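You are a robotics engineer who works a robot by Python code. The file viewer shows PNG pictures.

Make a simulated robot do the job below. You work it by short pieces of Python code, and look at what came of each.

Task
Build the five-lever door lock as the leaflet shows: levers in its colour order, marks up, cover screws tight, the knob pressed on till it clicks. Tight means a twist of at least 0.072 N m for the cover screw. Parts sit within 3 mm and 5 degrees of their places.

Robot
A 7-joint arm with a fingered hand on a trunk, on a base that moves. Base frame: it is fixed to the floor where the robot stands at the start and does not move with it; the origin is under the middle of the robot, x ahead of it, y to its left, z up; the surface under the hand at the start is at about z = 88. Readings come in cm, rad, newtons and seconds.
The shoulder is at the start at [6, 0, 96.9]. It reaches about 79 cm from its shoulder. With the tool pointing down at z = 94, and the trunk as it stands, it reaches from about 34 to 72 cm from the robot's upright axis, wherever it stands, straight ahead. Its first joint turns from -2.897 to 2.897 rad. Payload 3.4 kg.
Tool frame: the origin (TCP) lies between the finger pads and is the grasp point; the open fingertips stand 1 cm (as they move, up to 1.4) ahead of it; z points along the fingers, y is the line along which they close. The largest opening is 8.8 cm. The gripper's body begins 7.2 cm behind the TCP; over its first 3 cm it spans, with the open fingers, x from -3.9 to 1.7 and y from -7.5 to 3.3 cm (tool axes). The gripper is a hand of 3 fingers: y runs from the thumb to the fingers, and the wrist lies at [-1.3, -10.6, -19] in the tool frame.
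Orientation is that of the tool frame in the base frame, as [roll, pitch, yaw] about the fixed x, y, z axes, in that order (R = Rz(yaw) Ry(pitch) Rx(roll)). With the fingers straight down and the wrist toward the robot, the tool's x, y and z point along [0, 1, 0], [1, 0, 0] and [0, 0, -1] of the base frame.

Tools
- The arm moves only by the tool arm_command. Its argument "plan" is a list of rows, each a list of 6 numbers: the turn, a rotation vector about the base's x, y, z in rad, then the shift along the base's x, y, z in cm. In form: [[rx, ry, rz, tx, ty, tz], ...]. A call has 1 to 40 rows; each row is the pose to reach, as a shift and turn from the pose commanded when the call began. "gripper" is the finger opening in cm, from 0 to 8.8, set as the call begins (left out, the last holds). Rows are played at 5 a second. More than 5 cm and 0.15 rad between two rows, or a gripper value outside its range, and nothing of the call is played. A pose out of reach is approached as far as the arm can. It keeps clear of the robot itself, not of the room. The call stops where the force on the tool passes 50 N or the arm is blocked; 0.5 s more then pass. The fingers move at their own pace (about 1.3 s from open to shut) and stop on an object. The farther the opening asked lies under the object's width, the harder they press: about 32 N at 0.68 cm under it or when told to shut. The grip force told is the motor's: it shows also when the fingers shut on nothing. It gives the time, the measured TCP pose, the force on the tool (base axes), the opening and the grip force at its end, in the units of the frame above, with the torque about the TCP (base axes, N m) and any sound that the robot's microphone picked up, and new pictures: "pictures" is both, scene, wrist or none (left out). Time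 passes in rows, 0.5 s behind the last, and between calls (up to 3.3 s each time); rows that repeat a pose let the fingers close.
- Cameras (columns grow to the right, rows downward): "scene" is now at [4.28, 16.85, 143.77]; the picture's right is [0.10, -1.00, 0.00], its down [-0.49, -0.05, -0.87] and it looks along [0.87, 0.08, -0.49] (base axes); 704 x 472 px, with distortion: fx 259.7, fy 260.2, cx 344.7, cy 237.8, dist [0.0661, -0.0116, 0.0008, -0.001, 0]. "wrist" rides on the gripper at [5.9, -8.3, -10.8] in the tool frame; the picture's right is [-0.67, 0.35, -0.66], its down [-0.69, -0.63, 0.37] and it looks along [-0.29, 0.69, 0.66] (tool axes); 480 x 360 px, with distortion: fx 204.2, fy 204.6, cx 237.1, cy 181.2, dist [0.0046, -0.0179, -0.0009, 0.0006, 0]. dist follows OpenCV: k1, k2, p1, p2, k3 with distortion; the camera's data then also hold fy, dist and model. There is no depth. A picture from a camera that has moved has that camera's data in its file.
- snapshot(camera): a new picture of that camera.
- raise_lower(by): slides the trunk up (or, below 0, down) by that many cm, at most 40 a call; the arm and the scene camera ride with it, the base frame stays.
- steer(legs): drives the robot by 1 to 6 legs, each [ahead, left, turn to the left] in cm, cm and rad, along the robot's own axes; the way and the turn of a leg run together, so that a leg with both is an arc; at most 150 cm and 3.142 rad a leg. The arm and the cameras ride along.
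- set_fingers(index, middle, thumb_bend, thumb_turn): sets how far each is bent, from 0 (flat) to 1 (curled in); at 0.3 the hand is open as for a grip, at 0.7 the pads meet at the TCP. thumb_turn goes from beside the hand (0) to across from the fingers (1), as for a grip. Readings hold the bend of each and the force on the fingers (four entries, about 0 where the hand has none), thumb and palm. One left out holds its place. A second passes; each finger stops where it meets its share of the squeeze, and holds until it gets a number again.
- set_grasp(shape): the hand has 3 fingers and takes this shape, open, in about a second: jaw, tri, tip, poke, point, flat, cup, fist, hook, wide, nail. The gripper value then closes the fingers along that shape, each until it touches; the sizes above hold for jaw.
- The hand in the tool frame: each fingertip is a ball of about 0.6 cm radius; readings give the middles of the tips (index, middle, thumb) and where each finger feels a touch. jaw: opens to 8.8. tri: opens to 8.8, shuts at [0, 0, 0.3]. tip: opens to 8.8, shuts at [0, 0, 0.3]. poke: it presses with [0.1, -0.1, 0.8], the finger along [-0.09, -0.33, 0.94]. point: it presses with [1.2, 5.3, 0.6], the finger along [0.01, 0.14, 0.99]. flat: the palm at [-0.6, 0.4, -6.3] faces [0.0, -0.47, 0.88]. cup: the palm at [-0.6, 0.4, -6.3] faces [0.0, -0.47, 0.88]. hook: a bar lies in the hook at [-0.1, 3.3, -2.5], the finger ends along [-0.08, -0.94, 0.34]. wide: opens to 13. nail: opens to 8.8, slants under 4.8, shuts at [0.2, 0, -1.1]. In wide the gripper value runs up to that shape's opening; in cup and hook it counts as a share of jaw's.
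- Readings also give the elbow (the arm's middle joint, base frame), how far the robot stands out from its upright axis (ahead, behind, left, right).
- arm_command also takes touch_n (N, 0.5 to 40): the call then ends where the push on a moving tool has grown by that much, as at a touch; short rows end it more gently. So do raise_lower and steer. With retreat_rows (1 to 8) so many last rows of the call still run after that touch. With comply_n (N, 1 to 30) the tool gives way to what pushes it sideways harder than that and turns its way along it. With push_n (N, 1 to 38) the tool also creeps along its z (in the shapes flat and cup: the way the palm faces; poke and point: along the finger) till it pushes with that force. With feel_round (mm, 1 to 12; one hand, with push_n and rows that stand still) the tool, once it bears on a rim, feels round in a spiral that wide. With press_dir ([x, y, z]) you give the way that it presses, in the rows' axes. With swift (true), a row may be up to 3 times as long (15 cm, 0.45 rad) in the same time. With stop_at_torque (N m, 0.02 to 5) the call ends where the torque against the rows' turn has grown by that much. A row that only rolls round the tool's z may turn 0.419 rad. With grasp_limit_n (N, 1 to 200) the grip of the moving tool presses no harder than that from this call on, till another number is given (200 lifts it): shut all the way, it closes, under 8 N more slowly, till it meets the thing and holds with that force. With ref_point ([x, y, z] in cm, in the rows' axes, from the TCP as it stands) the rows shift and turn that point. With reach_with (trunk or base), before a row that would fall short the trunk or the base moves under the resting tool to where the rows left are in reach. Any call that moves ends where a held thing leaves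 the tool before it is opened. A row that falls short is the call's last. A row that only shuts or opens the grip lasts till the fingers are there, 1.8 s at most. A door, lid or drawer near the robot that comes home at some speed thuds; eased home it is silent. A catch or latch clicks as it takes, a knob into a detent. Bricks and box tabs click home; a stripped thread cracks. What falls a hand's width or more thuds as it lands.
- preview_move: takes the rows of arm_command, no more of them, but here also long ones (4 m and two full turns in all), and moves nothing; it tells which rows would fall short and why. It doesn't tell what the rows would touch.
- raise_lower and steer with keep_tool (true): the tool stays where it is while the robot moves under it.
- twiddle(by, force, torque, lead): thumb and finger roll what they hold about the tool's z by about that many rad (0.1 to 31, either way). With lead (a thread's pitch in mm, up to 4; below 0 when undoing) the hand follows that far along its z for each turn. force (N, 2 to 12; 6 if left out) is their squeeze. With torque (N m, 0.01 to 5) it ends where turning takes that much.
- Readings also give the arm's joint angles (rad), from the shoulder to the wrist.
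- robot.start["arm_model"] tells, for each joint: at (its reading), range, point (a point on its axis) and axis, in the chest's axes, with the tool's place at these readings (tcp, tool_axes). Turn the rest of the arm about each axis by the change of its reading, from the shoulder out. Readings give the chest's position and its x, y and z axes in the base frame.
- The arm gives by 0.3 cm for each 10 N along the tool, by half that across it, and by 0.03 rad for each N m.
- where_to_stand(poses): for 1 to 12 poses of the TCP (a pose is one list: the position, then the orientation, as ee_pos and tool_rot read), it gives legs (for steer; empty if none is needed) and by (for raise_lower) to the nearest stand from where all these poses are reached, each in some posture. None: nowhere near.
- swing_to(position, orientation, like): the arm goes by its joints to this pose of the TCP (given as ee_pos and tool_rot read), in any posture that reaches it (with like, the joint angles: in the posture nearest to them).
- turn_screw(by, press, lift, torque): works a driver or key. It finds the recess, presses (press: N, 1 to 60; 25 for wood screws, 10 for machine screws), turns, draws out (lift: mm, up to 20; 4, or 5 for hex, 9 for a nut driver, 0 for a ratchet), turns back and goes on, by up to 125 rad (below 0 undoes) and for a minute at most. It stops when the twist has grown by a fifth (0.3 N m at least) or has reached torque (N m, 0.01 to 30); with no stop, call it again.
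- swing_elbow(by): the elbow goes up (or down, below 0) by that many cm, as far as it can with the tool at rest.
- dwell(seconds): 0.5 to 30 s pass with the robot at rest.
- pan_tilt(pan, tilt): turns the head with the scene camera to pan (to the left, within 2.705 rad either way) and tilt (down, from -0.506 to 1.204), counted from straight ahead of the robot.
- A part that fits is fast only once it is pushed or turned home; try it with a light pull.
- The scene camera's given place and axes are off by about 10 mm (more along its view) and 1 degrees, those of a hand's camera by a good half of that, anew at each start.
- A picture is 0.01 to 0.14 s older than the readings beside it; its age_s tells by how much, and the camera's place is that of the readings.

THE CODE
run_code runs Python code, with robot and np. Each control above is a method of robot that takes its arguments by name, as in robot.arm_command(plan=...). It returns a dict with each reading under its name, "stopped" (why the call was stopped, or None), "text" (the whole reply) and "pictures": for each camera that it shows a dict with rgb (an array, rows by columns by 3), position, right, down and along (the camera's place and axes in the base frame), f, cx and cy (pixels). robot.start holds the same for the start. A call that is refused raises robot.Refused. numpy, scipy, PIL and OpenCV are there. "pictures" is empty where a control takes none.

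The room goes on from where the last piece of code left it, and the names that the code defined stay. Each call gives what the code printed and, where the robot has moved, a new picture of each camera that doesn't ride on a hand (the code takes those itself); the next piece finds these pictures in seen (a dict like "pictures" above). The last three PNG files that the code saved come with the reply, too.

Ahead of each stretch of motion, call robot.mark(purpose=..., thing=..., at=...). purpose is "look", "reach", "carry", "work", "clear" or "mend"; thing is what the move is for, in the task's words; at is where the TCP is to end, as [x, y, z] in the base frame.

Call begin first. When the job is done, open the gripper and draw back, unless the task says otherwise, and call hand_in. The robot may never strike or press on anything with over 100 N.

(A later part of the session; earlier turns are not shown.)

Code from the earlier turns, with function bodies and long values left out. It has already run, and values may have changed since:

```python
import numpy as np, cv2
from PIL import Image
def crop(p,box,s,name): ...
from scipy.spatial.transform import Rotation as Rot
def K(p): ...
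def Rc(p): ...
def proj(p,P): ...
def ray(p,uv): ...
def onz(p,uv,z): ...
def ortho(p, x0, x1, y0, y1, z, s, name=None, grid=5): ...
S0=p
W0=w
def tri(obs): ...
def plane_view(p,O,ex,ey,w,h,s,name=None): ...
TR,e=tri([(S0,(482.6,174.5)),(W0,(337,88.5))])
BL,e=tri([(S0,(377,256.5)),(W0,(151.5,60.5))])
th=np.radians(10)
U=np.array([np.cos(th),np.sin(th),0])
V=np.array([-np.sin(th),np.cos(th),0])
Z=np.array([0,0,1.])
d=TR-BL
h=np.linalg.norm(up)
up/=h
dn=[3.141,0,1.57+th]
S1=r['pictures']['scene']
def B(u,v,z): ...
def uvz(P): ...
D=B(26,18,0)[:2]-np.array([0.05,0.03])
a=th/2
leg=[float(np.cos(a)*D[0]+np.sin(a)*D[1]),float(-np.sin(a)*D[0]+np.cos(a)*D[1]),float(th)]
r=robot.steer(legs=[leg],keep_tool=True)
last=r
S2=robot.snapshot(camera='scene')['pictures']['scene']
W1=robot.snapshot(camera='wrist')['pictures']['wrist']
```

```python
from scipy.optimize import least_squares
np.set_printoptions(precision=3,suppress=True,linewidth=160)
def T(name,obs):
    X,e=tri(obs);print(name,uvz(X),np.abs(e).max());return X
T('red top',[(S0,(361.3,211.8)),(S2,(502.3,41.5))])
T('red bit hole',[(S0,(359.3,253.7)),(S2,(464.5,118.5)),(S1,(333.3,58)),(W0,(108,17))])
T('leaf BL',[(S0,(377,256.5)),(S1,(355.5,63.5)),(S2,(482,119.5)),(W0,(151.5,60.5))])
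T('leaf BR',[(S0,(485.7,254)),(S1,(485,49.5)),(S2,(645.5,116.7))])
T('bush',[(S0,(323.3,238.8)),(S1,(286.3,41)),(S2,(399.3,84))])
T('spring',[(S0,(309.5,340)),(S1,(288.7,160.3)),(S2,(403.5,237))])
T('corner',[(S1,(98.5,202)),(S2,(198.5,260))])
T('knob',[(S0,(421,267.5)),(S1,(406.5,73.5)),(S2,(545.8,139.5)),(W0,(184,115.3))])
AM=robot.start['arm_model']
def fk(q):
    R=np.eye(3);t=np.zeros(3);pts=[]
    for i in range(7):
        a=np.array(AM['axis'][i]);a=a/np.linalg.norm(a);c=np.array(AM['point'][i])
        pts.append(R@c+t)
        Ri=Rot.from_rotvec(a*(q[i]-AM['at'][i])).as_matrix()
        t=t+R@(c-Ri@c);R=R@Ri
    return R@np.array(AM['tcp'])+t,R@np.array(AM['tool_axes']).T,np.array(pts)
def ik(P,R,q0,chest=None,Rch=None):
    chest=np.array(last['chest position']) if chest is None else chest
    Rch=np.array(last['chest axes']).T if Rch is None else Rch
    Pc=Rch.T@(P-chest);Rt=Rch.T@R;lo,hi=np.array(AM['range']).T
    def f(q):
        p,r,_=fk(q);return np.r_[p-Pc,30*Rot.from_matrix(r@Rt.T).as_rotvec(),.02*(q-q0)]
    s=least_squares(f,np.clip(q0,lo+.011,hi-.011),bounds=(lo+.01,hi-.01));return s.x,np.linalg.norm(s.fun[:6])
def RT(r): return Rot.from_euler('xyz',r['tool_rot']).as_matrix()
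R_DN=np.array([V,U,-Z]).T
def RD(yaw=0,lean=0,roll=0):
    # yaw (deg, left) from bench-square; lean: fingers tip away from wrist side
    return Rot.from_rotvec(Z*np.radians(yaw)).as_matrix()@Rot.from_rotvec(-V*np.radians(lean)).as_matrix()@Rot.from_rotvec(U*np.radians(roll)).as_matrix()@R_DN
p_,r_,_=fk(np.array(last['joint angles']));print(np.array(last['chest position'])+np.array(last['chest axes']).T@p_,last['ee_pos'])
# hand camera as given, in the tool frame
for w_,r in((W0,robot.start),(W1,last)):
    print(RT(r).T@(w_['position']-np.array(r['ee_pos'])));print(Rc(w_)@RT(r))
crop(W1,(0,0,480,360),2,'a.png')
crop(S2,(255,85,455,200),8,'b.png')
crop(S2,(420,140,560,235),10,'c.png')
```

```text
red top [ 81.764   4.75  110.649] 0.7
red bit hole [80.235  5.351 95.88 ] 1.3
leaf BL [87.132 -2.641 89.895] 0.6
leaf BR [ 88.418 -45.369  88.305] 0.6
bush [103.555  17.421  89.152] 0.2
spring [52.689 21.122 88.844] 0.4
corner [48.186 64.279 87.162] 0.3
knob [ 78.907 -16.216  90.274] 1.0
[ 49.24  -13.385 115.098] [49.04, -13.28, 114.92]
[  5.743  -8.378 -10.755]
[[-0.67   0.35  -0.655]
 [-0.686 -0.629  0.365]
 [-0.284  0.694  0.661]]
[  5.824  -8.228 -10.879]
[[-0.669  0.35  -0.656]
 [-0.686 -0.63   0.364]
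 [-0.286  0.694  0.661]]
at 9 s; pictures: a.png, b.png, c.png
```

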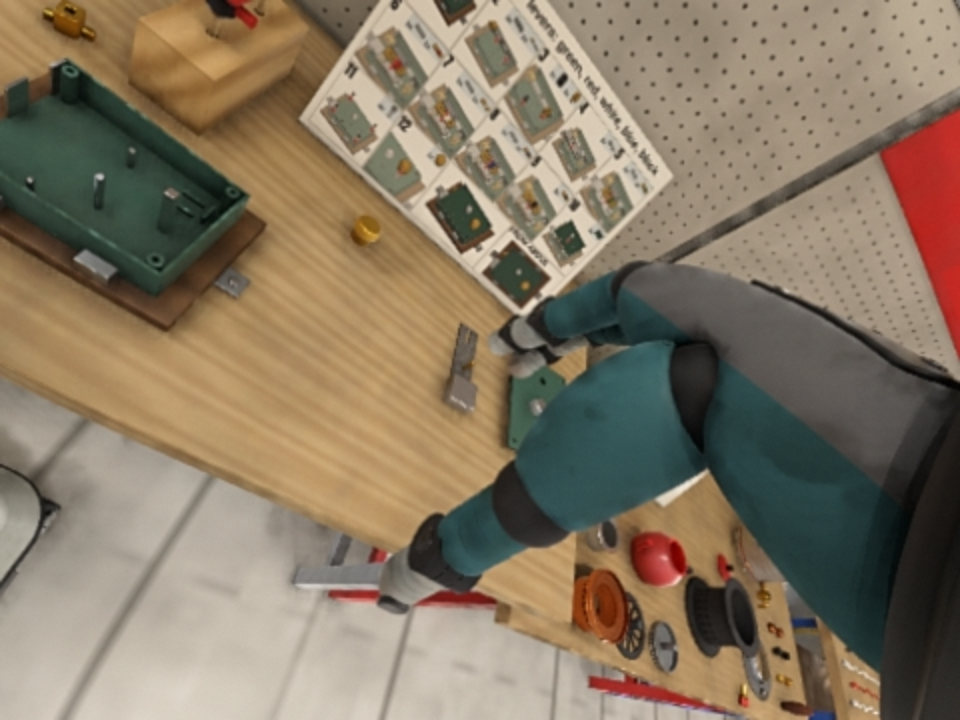

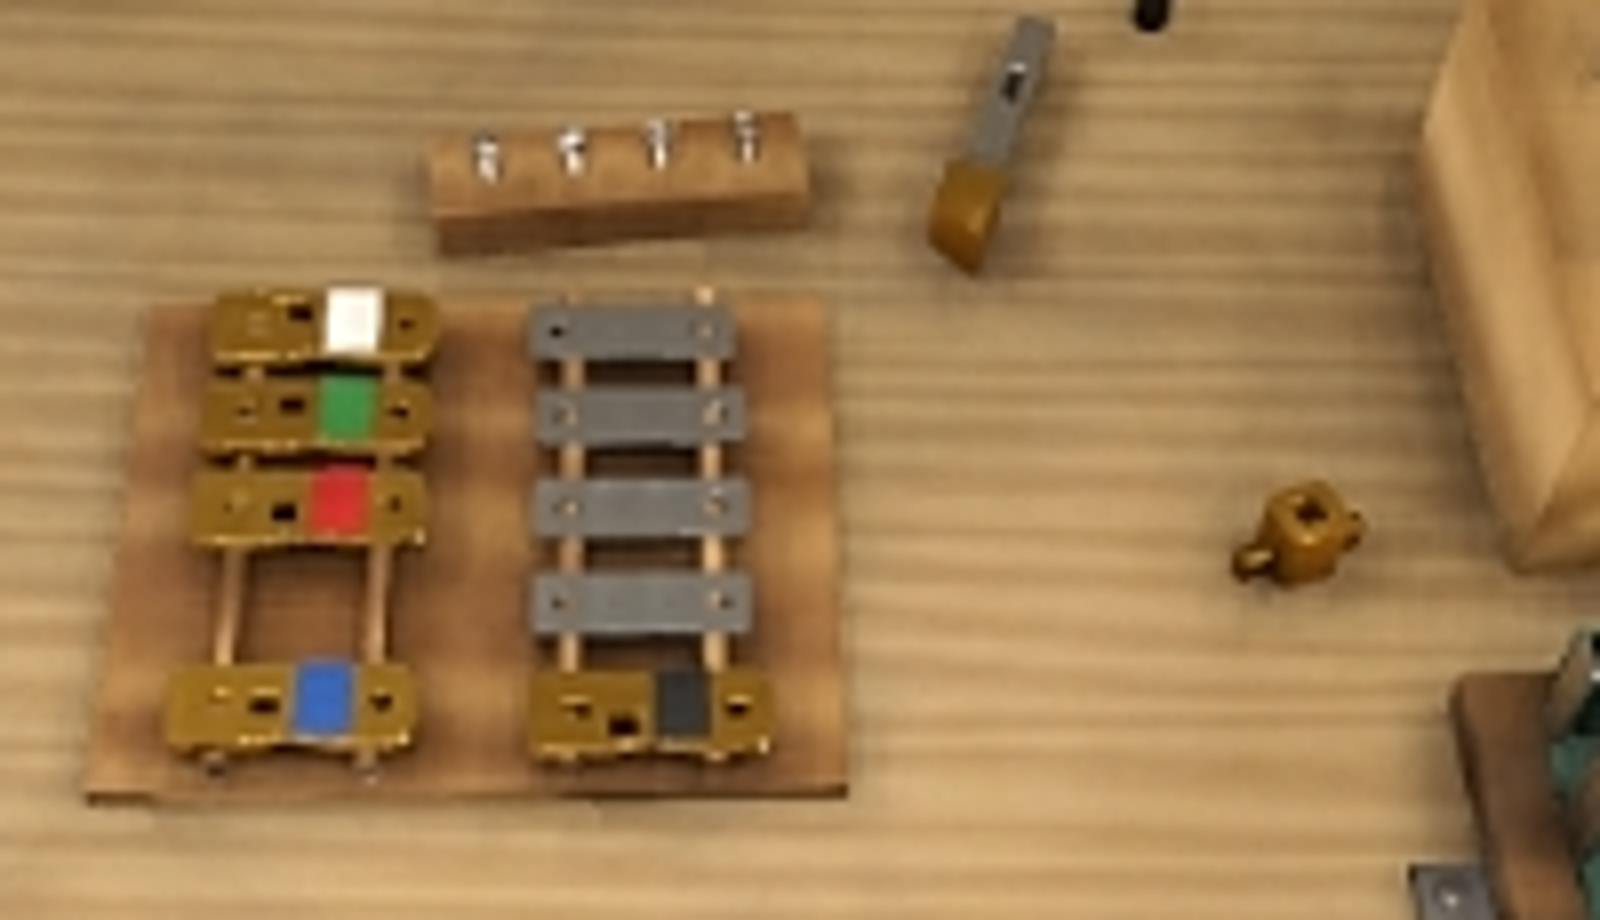

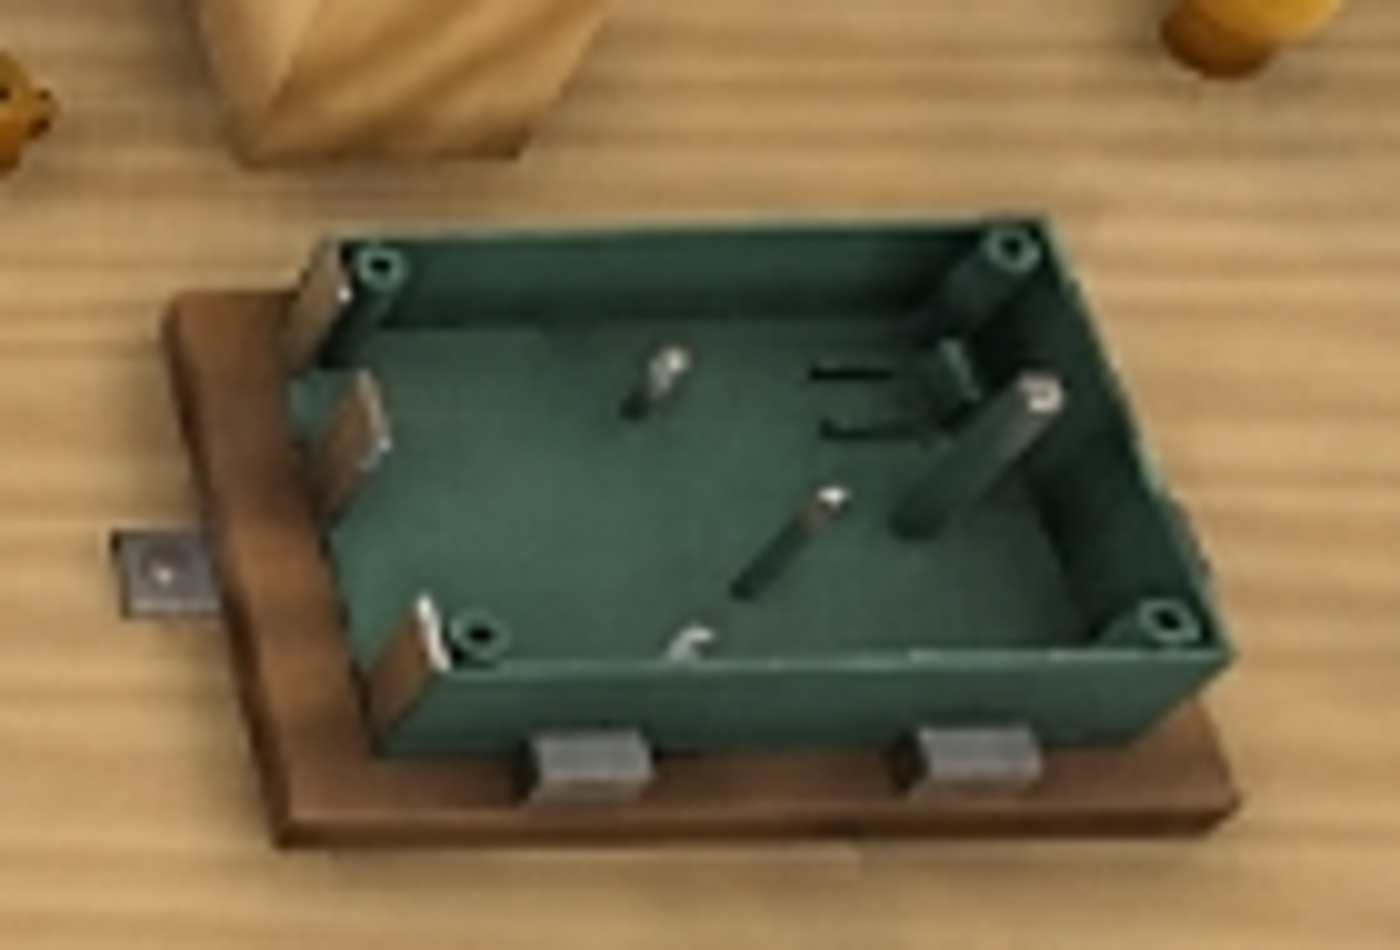

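```python
CP=np.array([5.85,-8.3,-10.8]);CR=Rc(W1)@RT(last)
def vcam(P,R):
    d=dict(W1);d['position']=P+R@CP;M=CR@R.T;d['right'],d['down'],d['along']=M;return d
handpoly=np.array([[243,165],[312,130],[380,138],[480,190],[480,360],[420,330],[350,240],[280,275],[195,308],[185,290],[215,255],[265,200]],np.int32)
hm=np.zeros((360,480),np.uint8);cv2.fillPoly(hm,[handpoly],1)
LB=B(87.3,-2.6,89.3);Lup=.432*U+.902*Z;Ln=-.902*U+.432*Z
def lp(a,b): return LB-V*a+Lup*b
q0=np.array(last['joint angles'])
pts=np.array([lp(a,b) for a in np.arange(9,40,2.) for b in (17,20,23)]+[lp(a,b) for a in np.arange(9,32,4.) for b in (10,14)])
res=[]
for yaw in(-20,-10,0,10,20,30,40):
  for lean in(-10,0,10,20):
    R=RD(yaw,lean)
    for v in(-14,-18,-22,-26,-30):
      for z in(98,101,104,107):
        hp=np.array([[0,2.5,1],[0,5,-4],[0,5,-8],[2,4,-10]])@R.T
        u=87.3+( .432*(z-89.3)+ (hp@Ln).min()-4.5)/.902
        P=B(u,v,z);c=vcam(P,R);uv=proj(c,pts)
        ok=(uv[:,0]>3)&(uv[:,0]<477)&(uv[:,1]>3)&(uv[:,1]<357)
        ok&=hm[np.clip(uv[:,1],0,359).astype(int),np.clip(uv[:,0],0,479).astype(int)]==0
        a=proj(c,pts+V*.1)-uv;b=proj(c,pts+Lup*.1)-uv;rs=np.sqrt(np.abs(a[:,0]*b[:,1]-a[:,1]*b[:,0]))*10
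        res.append(((ok*rs).mean(),ok.mean(),yaw,lean,u,v,z))
res.sort(reverse=True);n=0
for x in res[:150]:
    q,e=ik(B(*x[4:]),RD(x[2],x[3]),q0)
    if e<.05: print(np.round(x,2),q);n+=1
    if n>7:break
```

```text
[  6.96   0.63 -20.   -10.    82.67 -14.    98.  ] [ 0.438  1.015 -0.782  0.422  0.841  1.371 -0.39 ]
[  6.7    0.58 -20.    20.    85.35 -26.   101.  ] [ 0.671  1.044 -0.595  0.438  1.122  0.906 -0.741]
[  6.33   0.58 -20.     0.    83.65 -18.    98.  ] [ 0.449  0.956 -0.739  0.596  0.907  1.143 -0.542]
[  6.28   0.55 -20.    20.    86.78 -22.   104.  ] [ 0.532  0.914 -0.639  0.597  1.079  0.883 -0.706]
[  6.15   0.53 -10.     0.    83.47 -18.    98.  ] [ 0.581  1.055 -0.67   0.365  0.97   1.268 -0.655]
at 9 s; pictures: none, as the robot has not moved
```

```python
def sketch(P,R):
    c=vcam(P,R);im=np.full((360,480,3),255,np.uint8)
    for i in range(5):
        for j in range(3):
            a0=.7+7.8*i;b0=.7+8.4*(2-j)
            q=proj(c,np.array([lp(a0,b0),lp(a0+7.8,b0),lp(a0+7.8,b0+8.4),lp(a0,b0+8.4)]))
            if q.min()>-2000:
                cv2.polylines(im,[q.astype(np.int32)],True,(0,0,0));m=q.mean(0);cv2.putText(im,str(1+i+5*j),(int(m[0]),int(m[1])),0,.5,(255,0,0))
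    im[hm>0]=(im[hm>0]*.5).astype(np.uint8)
    q,e=ik(P,R,q0);cv2.putText(im,'%.2f'%e,(400,350),0,.6,(0,0,255));return im
C=[(83,-14,103,-20,0),(83,-18,102,-20,0),(84,-20,104,-20,15),(85,-24,103,-20,20),(82,-12,104,0,0),(83,-16,106,-10,15),(81,-14,104,10,0),(80,-18,104,10,5),(83,-14,106,-30,10)]
ims=[sketch(B(*c[:3]),RD(*c[3:])) for c in C]
Image.fromarray(np.vstack([np.hstack(ims[i:i+3]) for i in(0,3,6)])).save('a.png')
```

```text
at 9 s; pictures: a.png
```

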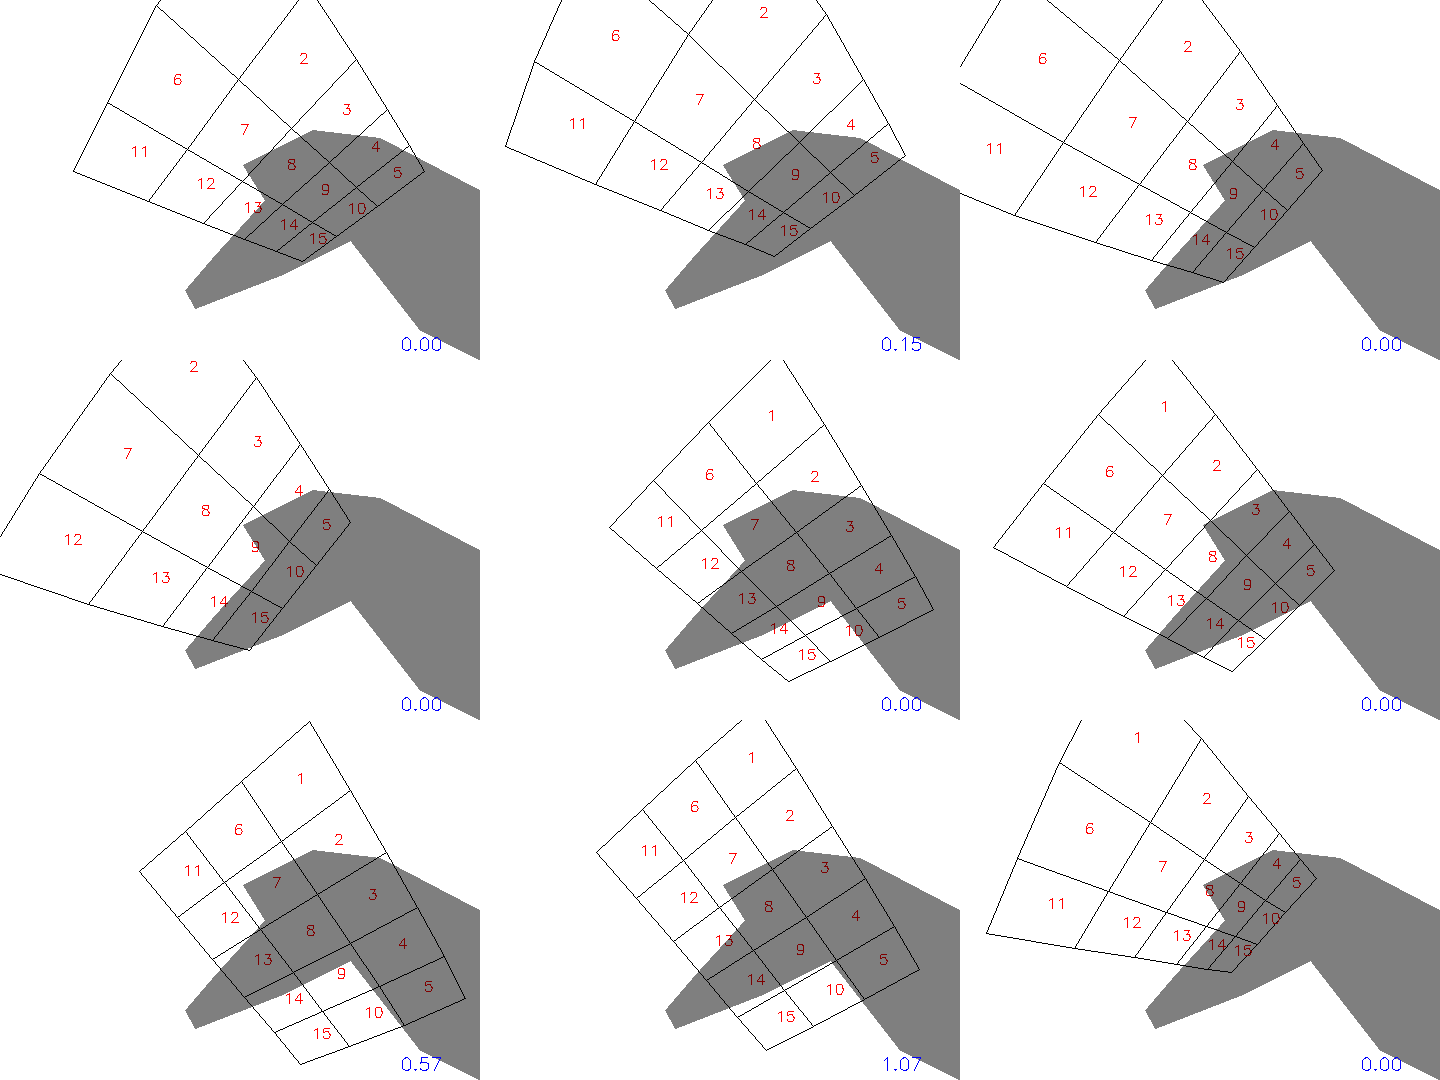

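```python
from scipy.spatial.transform import Slerp
LOG=[];PICS=[]
cmdP=np.array(last['ee_pos'],float);cmdR=RT(last)
def ang(Ra,Rb): return np.linalg.norm(Rot.from_matrix(Ra@Rb.T).as_rotvec())
def path(wps,step=4.0,astep=.13,rnd=3.0,ease=True,start=None):
    P0,R0=(cmdP,cmdR) if start is None else start
    Ps=[P0];Rs=[R0]
    for w in wps:
        Ps.append(np.array(w[0],float));Rs.append(Rs[-1] if w[1] is None else w[1])
    L=[max(np.linalg.norm(Ps[i+1]-Ps[i]),ang(Rs[i+1],Rs[i])*step/astep,1e-4) for i in range(len(wps))]
    s=np.r_[0,np.cumsum(L)];sl=Slerp(s,Rot.from_matrix(np.array(Rs)));Ps=np.array(Ps)
    lin=lambda t:np.array([np.interp(t,s,Ps[:,k]) for k in range(3)])
    def pos(t):
        for i in range(1,len(s)-1):
            d=min(rnd,L[i-1]*.45,L[i]*.45)
            if abs(t-s[i])<d:
                a=(t-s[i]+d)/(2*d);return (1-a)**2*lin(s[i]-d)+2*a*(1-a)*Ps[i]+a*a*lin(s[i]+d)
        return lin(t)
    n=int(np.ceil(s[-1]/step))
    if ease and s[-1]>step*.6:
        n+=2;wt=np.ones(n);wt[0]=.55;wt[-1]=.25;wt[-2]=min(wt[-2],.6)
        while (wt/wt.sum()*s[-1]).max()>step: wt=np.r_[wt[0],1,wt[1:]]
    else: wt=np.ones(max(n,1))
    ts=np.minimum(np.cumsum(wt)/wt.sum()*s[-1],s[-1])
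    return [(pos(t),sl(t).as_matrix()) for t in ts]
def rows_of(poses): return [[float(x) for x in np.r_[Rot.from_matrix(R@cmdR.T).as_rotvec(),P-cmdP]] for P,R in poses]
def show(r):
    R=RT(r);e=np.degrees(Rot.from_matrix(R@R_DN.T).as_rotvec())
    print('t',r['time_s'],'uvz',uvz(r['ee_pos']),'rot',np.round(uvz(e),1),'F',np.round(uvz(r['ft_force']),1),'M',np.round(uvz(r['wrist_torque']),2),'w',r['width'],'g',r['grip_force'],'ff',r['finger forces'],'stop',r['stopped'])
    known=set(robot.start.keys())
    for l in r['text'].split('\n'):
        if l.split(':')[0] not in known: print('   >',l)
def sync(r):
    global cmdP,cmdR
    cmdP=np.array(r['ee_pos'],float);cmdR=RT(r)
def play(poses,resync=False,**kw):
    global cmdP,cmdR,last
    r=robot.arm_command(plan=rows_of(poses),**kw);last=r
    if r['stopped'] or resync or 'push_n' in kw or 'comply_n' in kw: sync(r)
    else: cmdP,cmdR=poses[-1][0].copy(),poses[-1][1].copy()
    LOG.append((cmdP.copy(),cmdR.copy(),{k:v for k,v in r.items() if k!='pictures'}));show(r);return r
def move(wps,step=4.0,astep=.13,rnd=3.0,ease=True,hold=0,**kw):
    ps=path(wps,step,astep,rnd,ease);ps+=[ps[-1]]*hold
    return play(ps,**kw)
def preview(wps,**k):
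    print(robot.preview_move(plan=rows_of(path(wps,**k)))['text'])
def snap(cam='wrist'):
    p=robot.snapshot(camera=cam)['pictures'][cam];p=dict(p);p['cam']=cam;p['ee']=np.array(last['ee_pos']);p['R']=RT(last);p['cmd']=(cmdP.copy(),cmdR.copy());p['tips']=np.array(last['fingertips']);p['q']=np.array(last['joint angles']);p['id']=len(PICS);PICS.append(p);return p
def mark(pu,th_,P): robot.mark(purpose=pu,thing=th_,at=[round(float(x),1) for x in P])
PL1=(B(84.5,-28,104),RD(-18,28));PL2=(B(84,-19,104.5),RD(-22,15))
ims=[sketch(*PL1),sketch(*PL2)];Image.fromarray(np.hstack(ims)).save('a.png')
preview([PL1,PL2])
```

```text
every row is in reach
fingertips at the last pose, as now bent (base frame): [[91.0, -4.6, 105.7], [90.8, -6.0, 105.6], [81.5, -3.1, 103.2]]
at 9 s; pictures: scene, a.png
```

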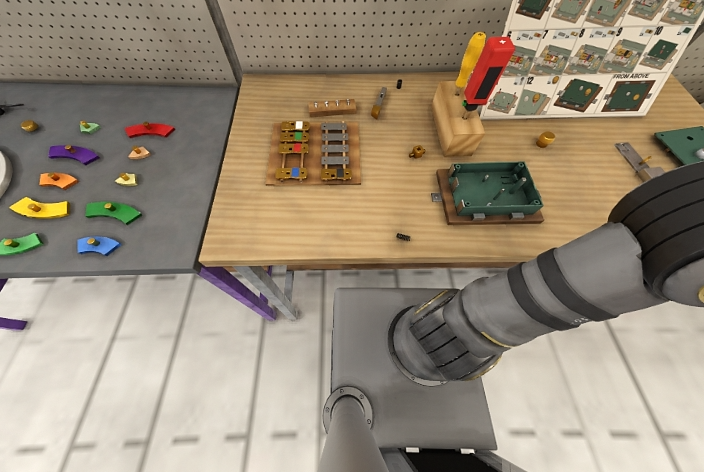

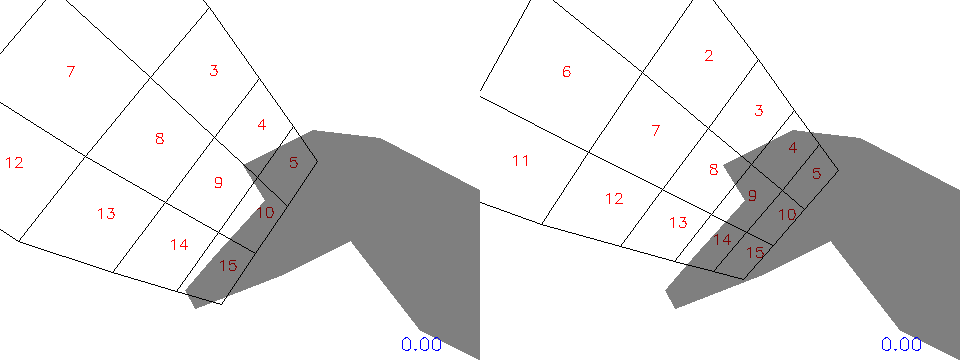

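```python
PL1=(B(86.5,-29.5,104.5),RD(-17,30))
print(ik(*PL1,q0)[1])
mark('look','leaflet',PL1[0])
last=robot.set_grasp(shape='nail');print(last['text'])
move([PL1],gripper=2.2,step=4.5)
L1=snap()
crop(L1,(0,0,480,360),3,'a.png')
plane_view(L1,lp(6,29),-V,-Lup,35,29,42,'b.png');
```

```text
1.4646170528150788
time_s: 9.4
ee_pos: [49.04, -13.29, 114.9]
tool_rot: [3.139, 0.003, 1.568]
ft_force: [0.0, -0.6, 0.4]
wrist_torque: [0.03, 0.01, 0.04]
width: 8.59
grip_force: 0.0
shape: nail
bend: [0.31, 0.9, 0.3, 0.97]
finger forces: [0.1, 0.1, 0.0, 0.0, 0.1, 0.0]
fingertips: [[0.01, 4.79, 0.25], [-0.81, -0.28, -3.45], [0.05, -4.98, 0.09]]
joint angles: [0.99, 0.349, -0.756, 0.962, 0.908, 1.77, -1.274]
elbow: [34.65, 13.54, 120.66]
trunk travel left (down, up): [-44.2, 14.8]
robot x, y, heading: [22.79, 22.48, 0.176]
stands out: [27.5, 27.3, 28.1, 43.7]
chest position: [22.64, 22.15, 96.9]
chest axes: [[0.9852, 0.1714, 0.0008], [-0.1714, 0.9852, 0.0001], [-0.0007, -0.0002, 1.0]]
head pan, tilt: [0.002, 1.1]
t 12.3 uvz [ 82.022 -28.415 105.78 ] rot [ -3.9 -26.2 -15.8] F [-1.   0.8  0.7] M [ 0.02  0.03 -0.02] w 2.18 g 0.1 ff [0.0, 0.0, 0.0, 0.1, 0.0, 0.0] stop None
   > out of reach, approached as far as the arm can: row 10 (row 10: the arm is stretched; short by 1.4 cm and 0.017 rad)
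   > joints allow a turn about the tool's z of: [0.0, 0.0]
at 12 s; pictures: scene, a.png, b.png
```

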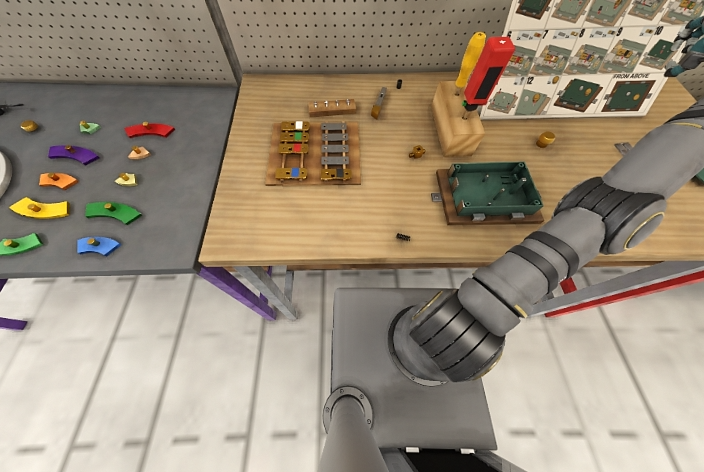

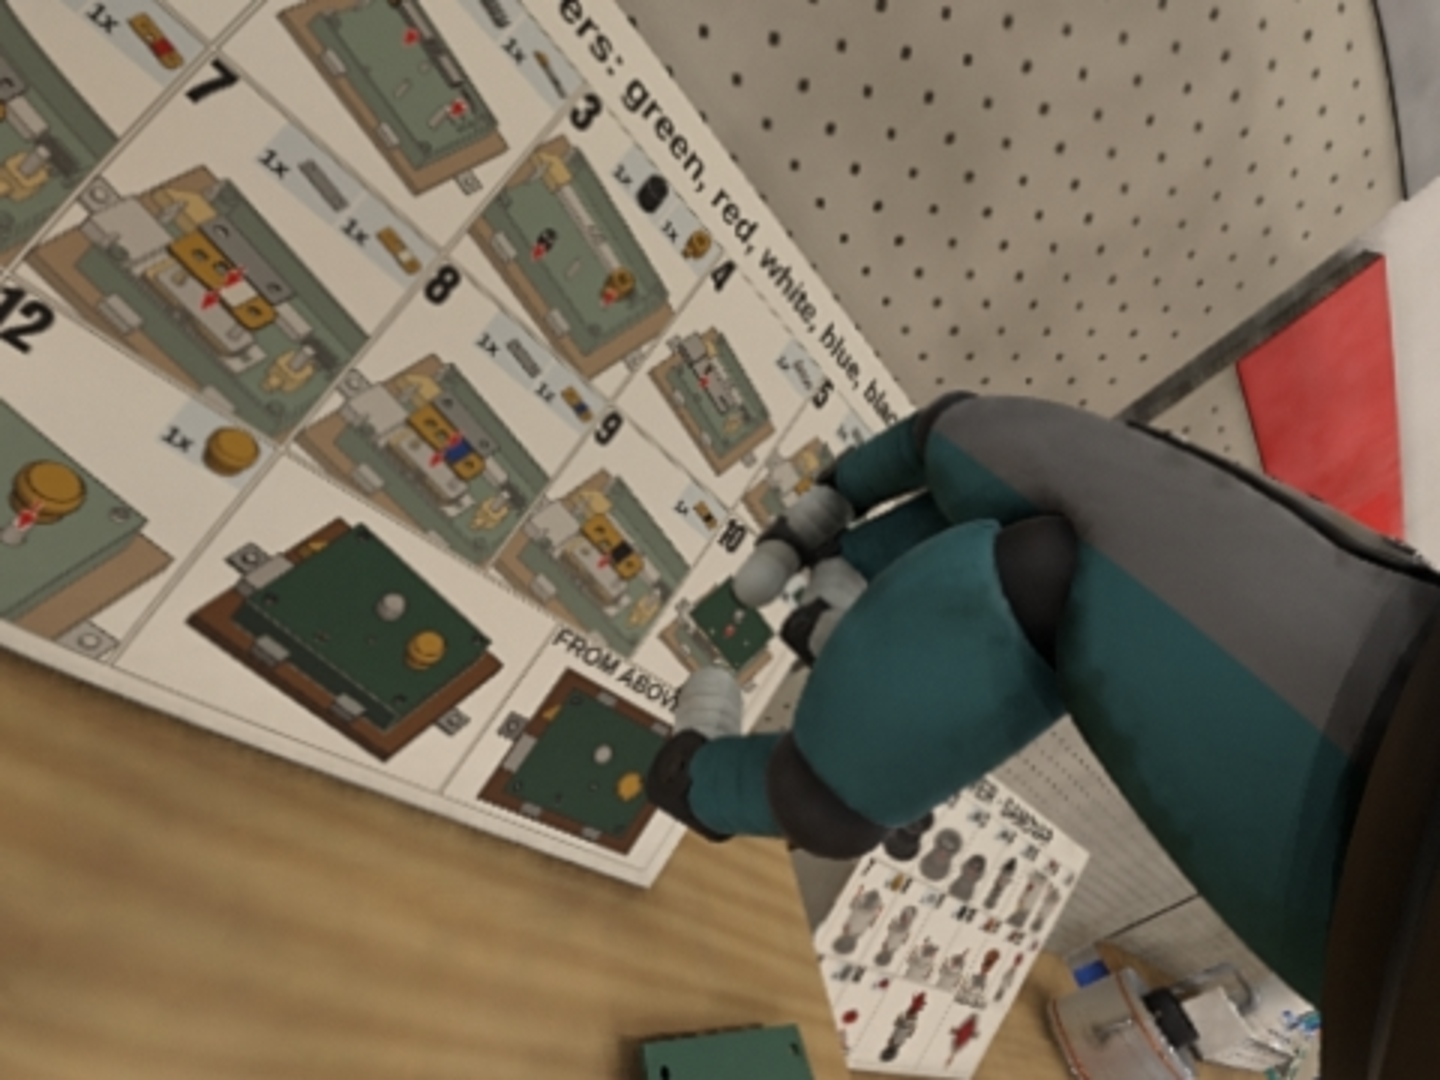

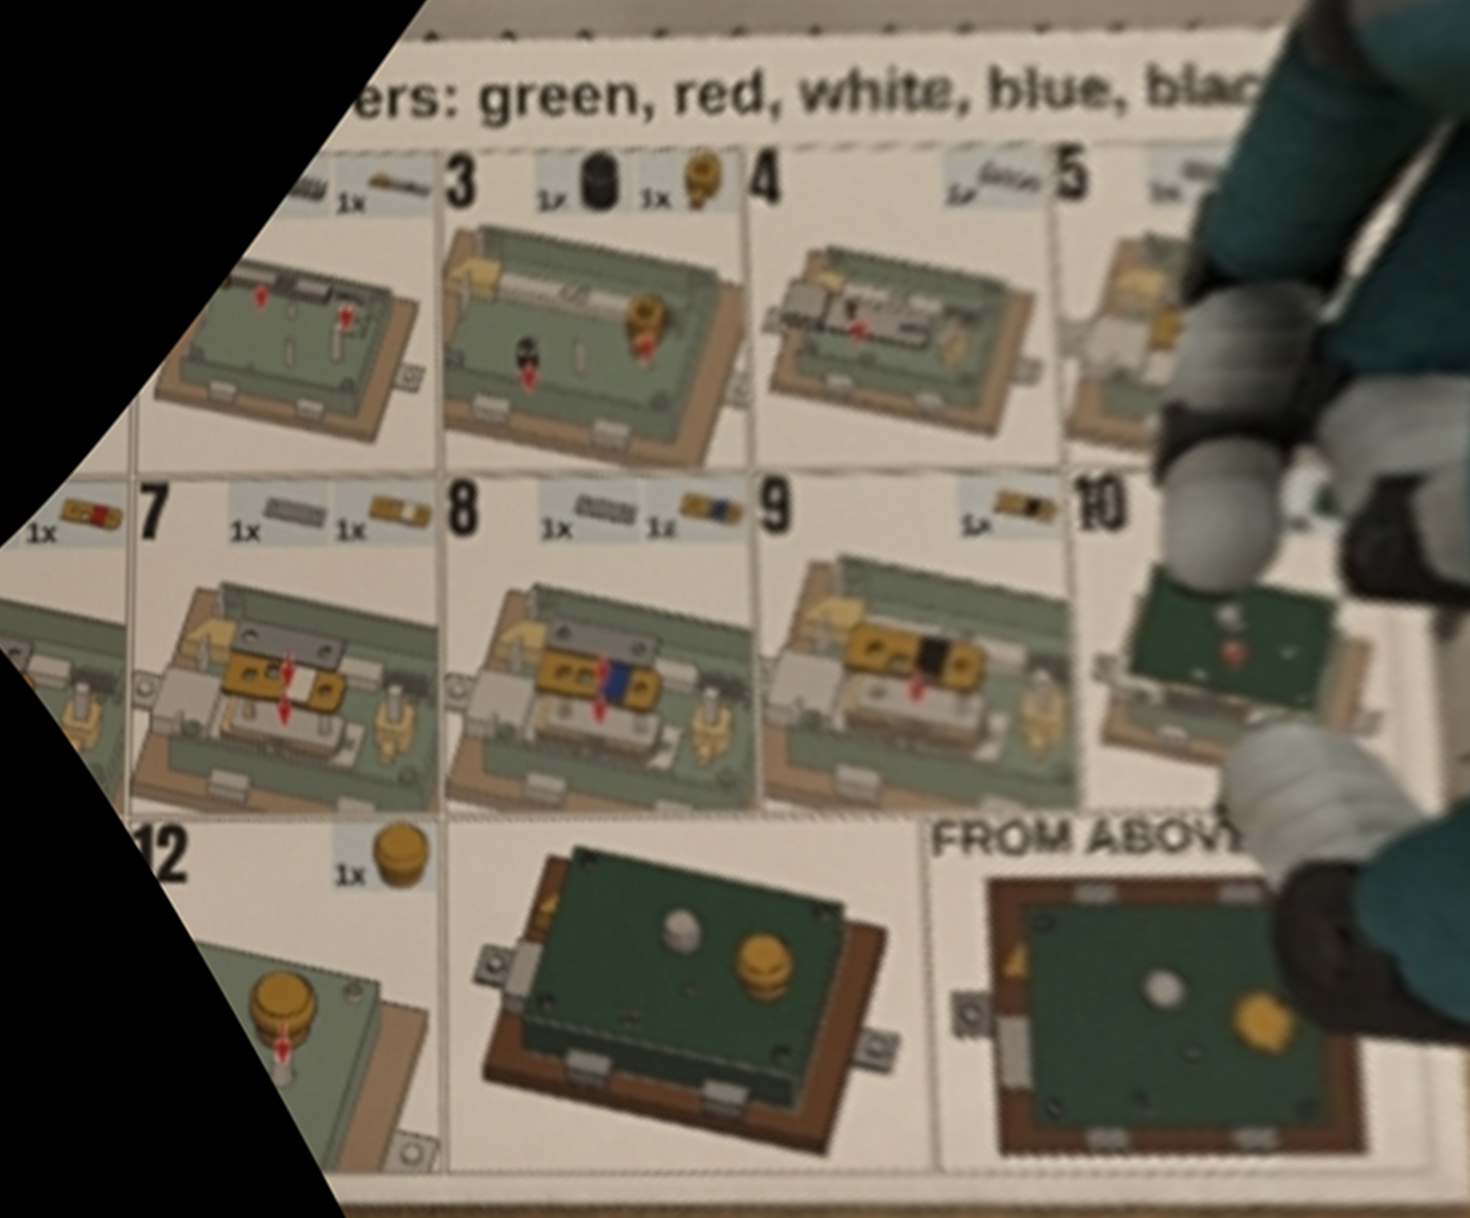

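```python
sync(last)
def reach_ok(poses):
    t=robot.preview_move(plan=rows_of(poses))['text']
    if not t.startswith('every row is in reach'): raise RuntimeError(t)
def play(poses,resync=False,check=True,**kw):
    global cmdP,cmdR,last
    if check: reach_ok(poses)
    r=robot.arm_command(plan=rows_of(poses),**kw);last=r
    if r['stopped'] or resync or 'push_n' in kw or 'comply_n' in kw or 'out of reach' in r['text']: sync(r)
    else: cmdP,cmdR=poses[-1][0].copy(),poses[-1][1].copy()
    LOG.append((cmdP.copy(),cmdR.copy(),{k:v for k,v in r.items() if k!='pictures'}));show(r);return r
PL2=(B(88.5,-20,104),RD(-22,22))
mark('look','leaflet',PL2[0])
move([PL2])
L2=snap()
crop(L2,(0,0,480,360),3,'a.png')
plane_view(L2,lp(0,26),-V,-Lup,26,18,60,'b.png');
plane_view(L1,lp(8,18),-V,-Lup,24,9,66,'c.png');
```

```text
t 13.6 uvz [ 88.314 -20.03  104.04 ] rot [ -4.1 -21.7 -21.8] F [-0.4 -0.4  0.2] M [-0.   -0.01  0.02] w 2.18 g 0.0 ff [0.0, 0.1, 0.0, 0.0, 0.0, 0.0] stop None
   > joints allow a turn about the tool's z of: [0.873, -0.175]
at 14 s; pictures: scene, a.png, b.png, c.png
```

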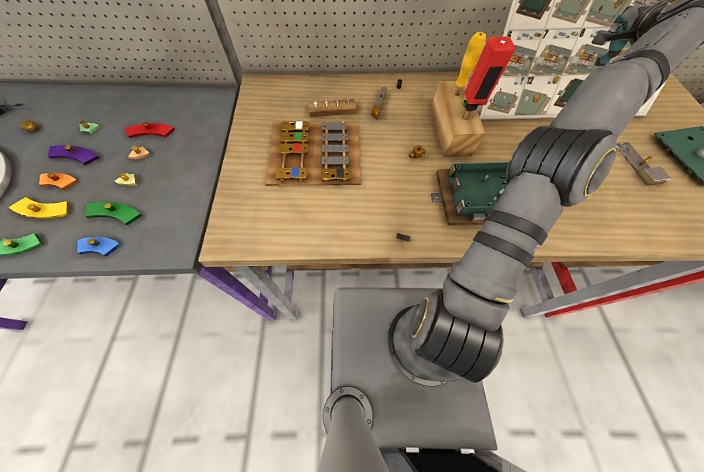

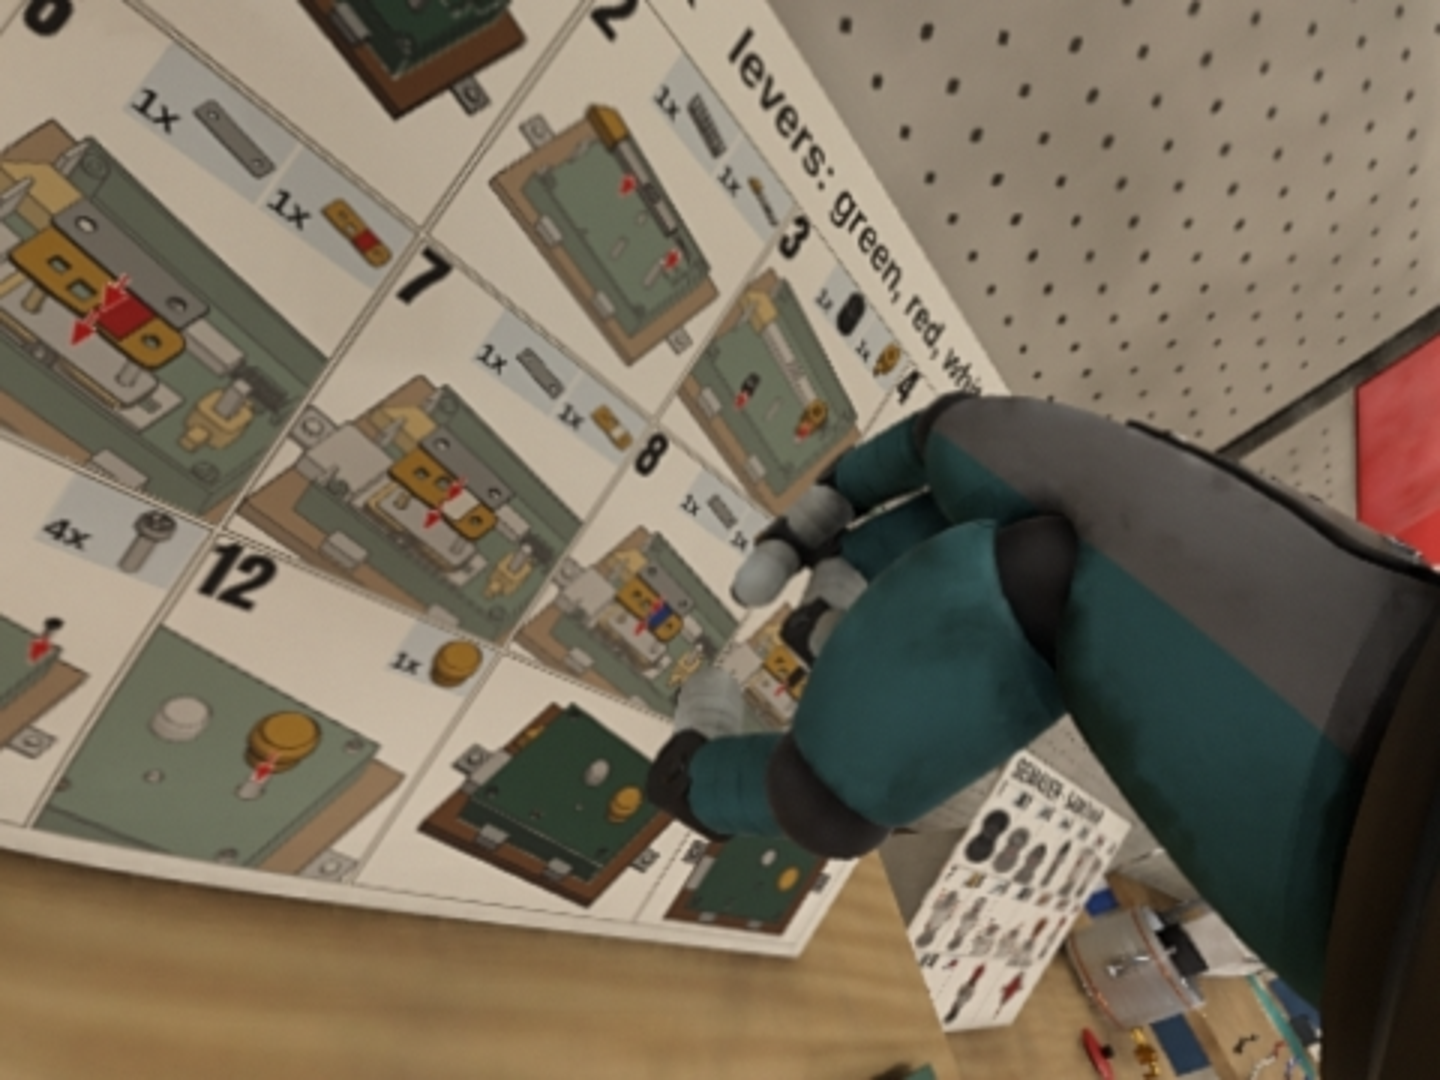

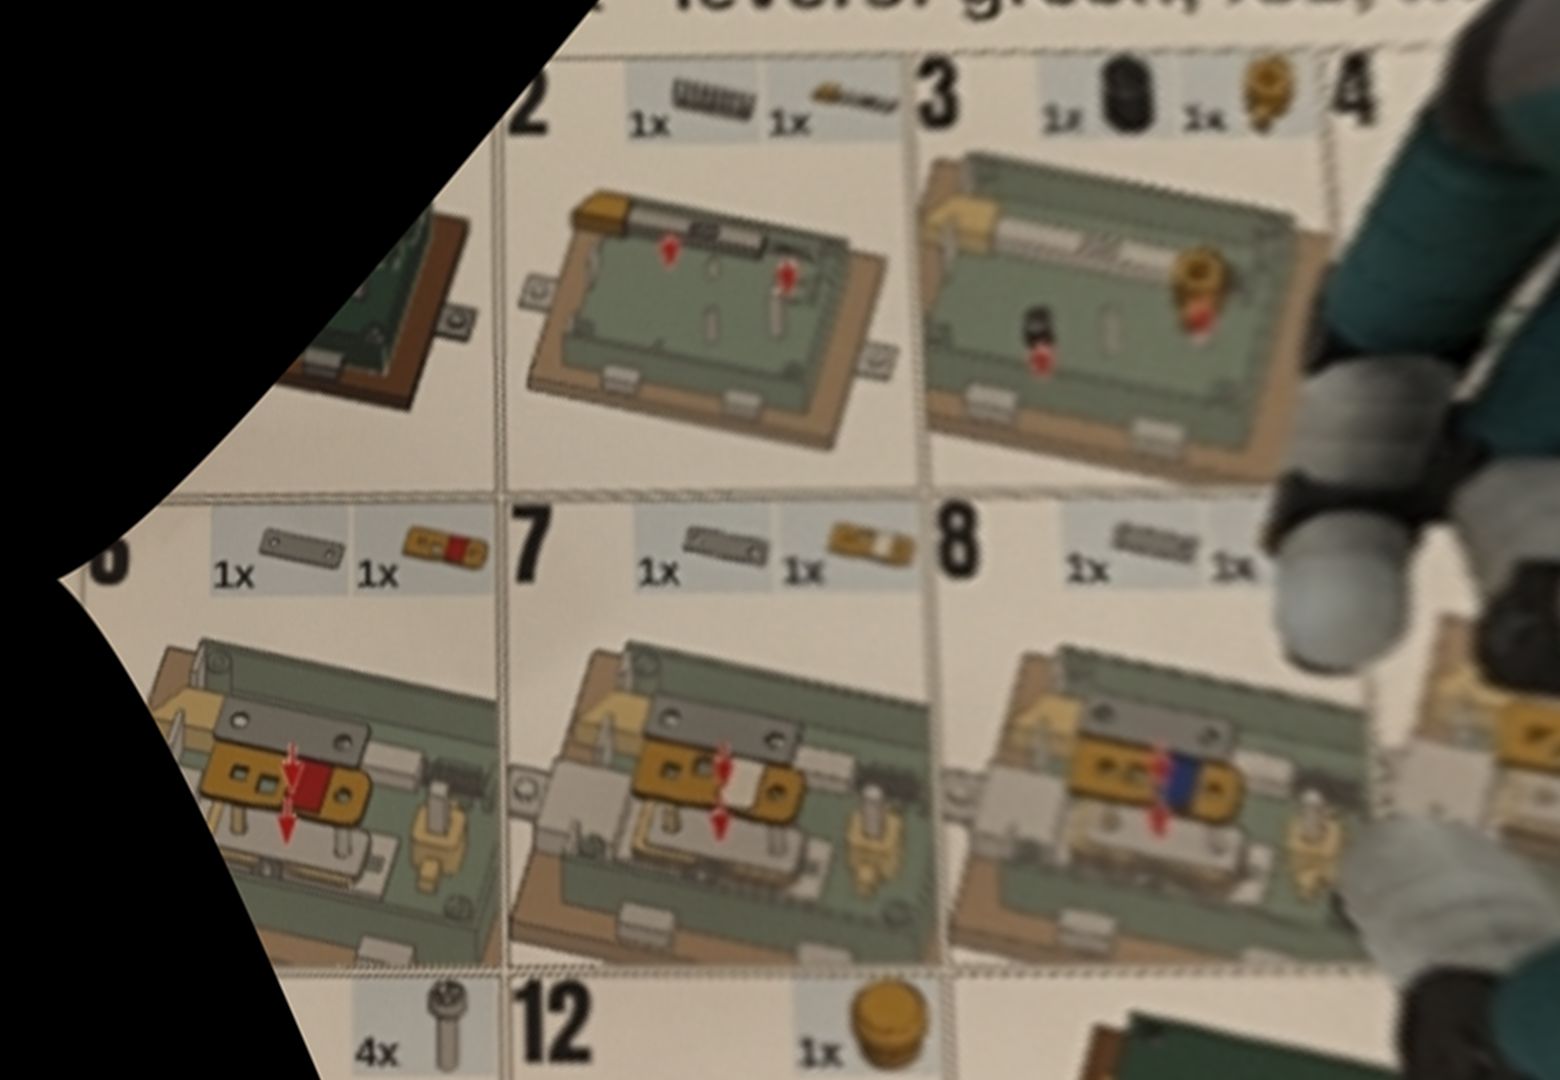

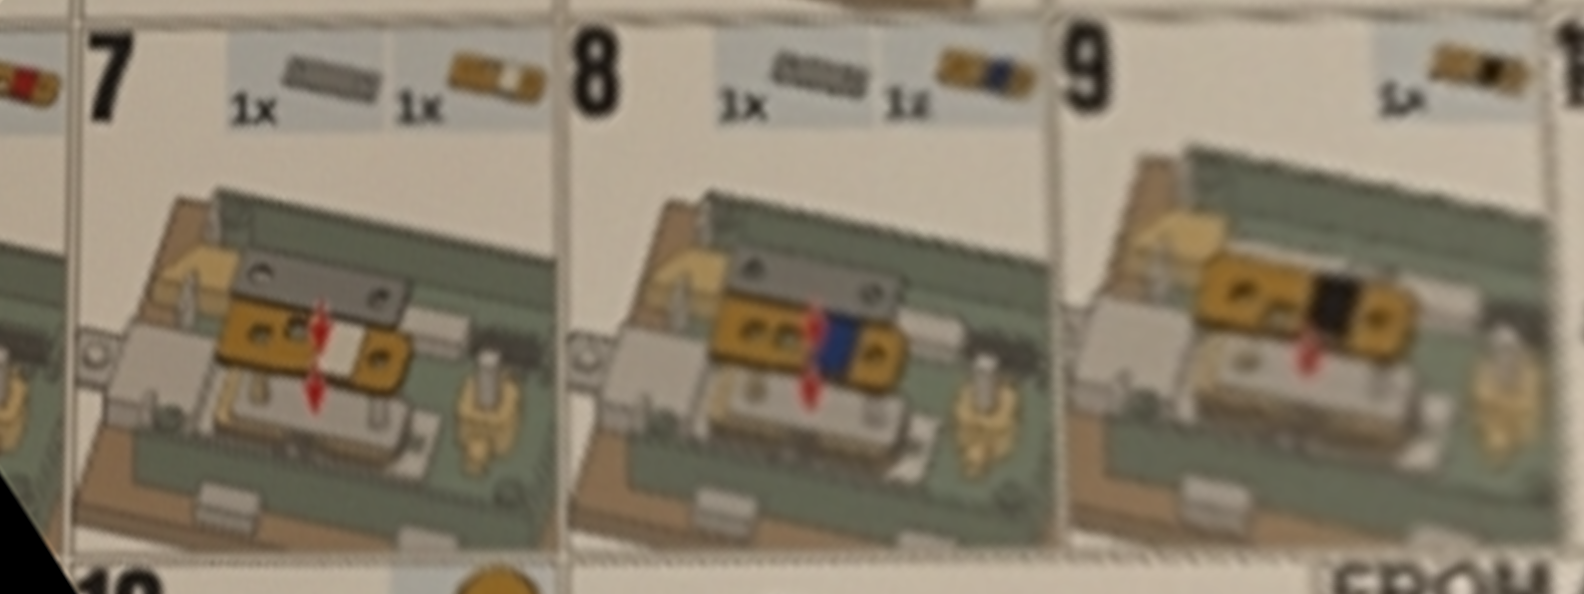

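```python
P1=(B(64,-8,100.5),RD(0))
mark('reach','latch',B(96,24.5,90))
move([P1],step=4.5)
C1=snap()
crop(C1,(0,0,320,360),4,'a.png')
for p in PICS: print(p['R'].T@(p['position']-p['ee']), Rot.from_matrix((Rc(p)@p['R']).T@CR).as_rotvec())
```

```text
t 16.6 uvz [ 63.827  -8.249 100.55 ] rot [ 0.1 -0.2 -0.1] F [ 0.   0.  -0.5] M [ 0.03 -0.02  0.  ] w 2.19 g 0.0 ff [0.1, 0.0, 0.1, 0.0, 0.0, 0.1] stop None
   > joints allow a turn about the tool's z of: [2.967, -1.396]
[  5.838  -8.292 -10.868] [0.001 0.001 0.002]
[  5.859  -8.311 -10.62 ] [-0.     0.     0.002]
[  5.739  -8.329 -10.794] [ 0.    -0.001 -0.001]
at 17 s; pictures: scene, a.png
```

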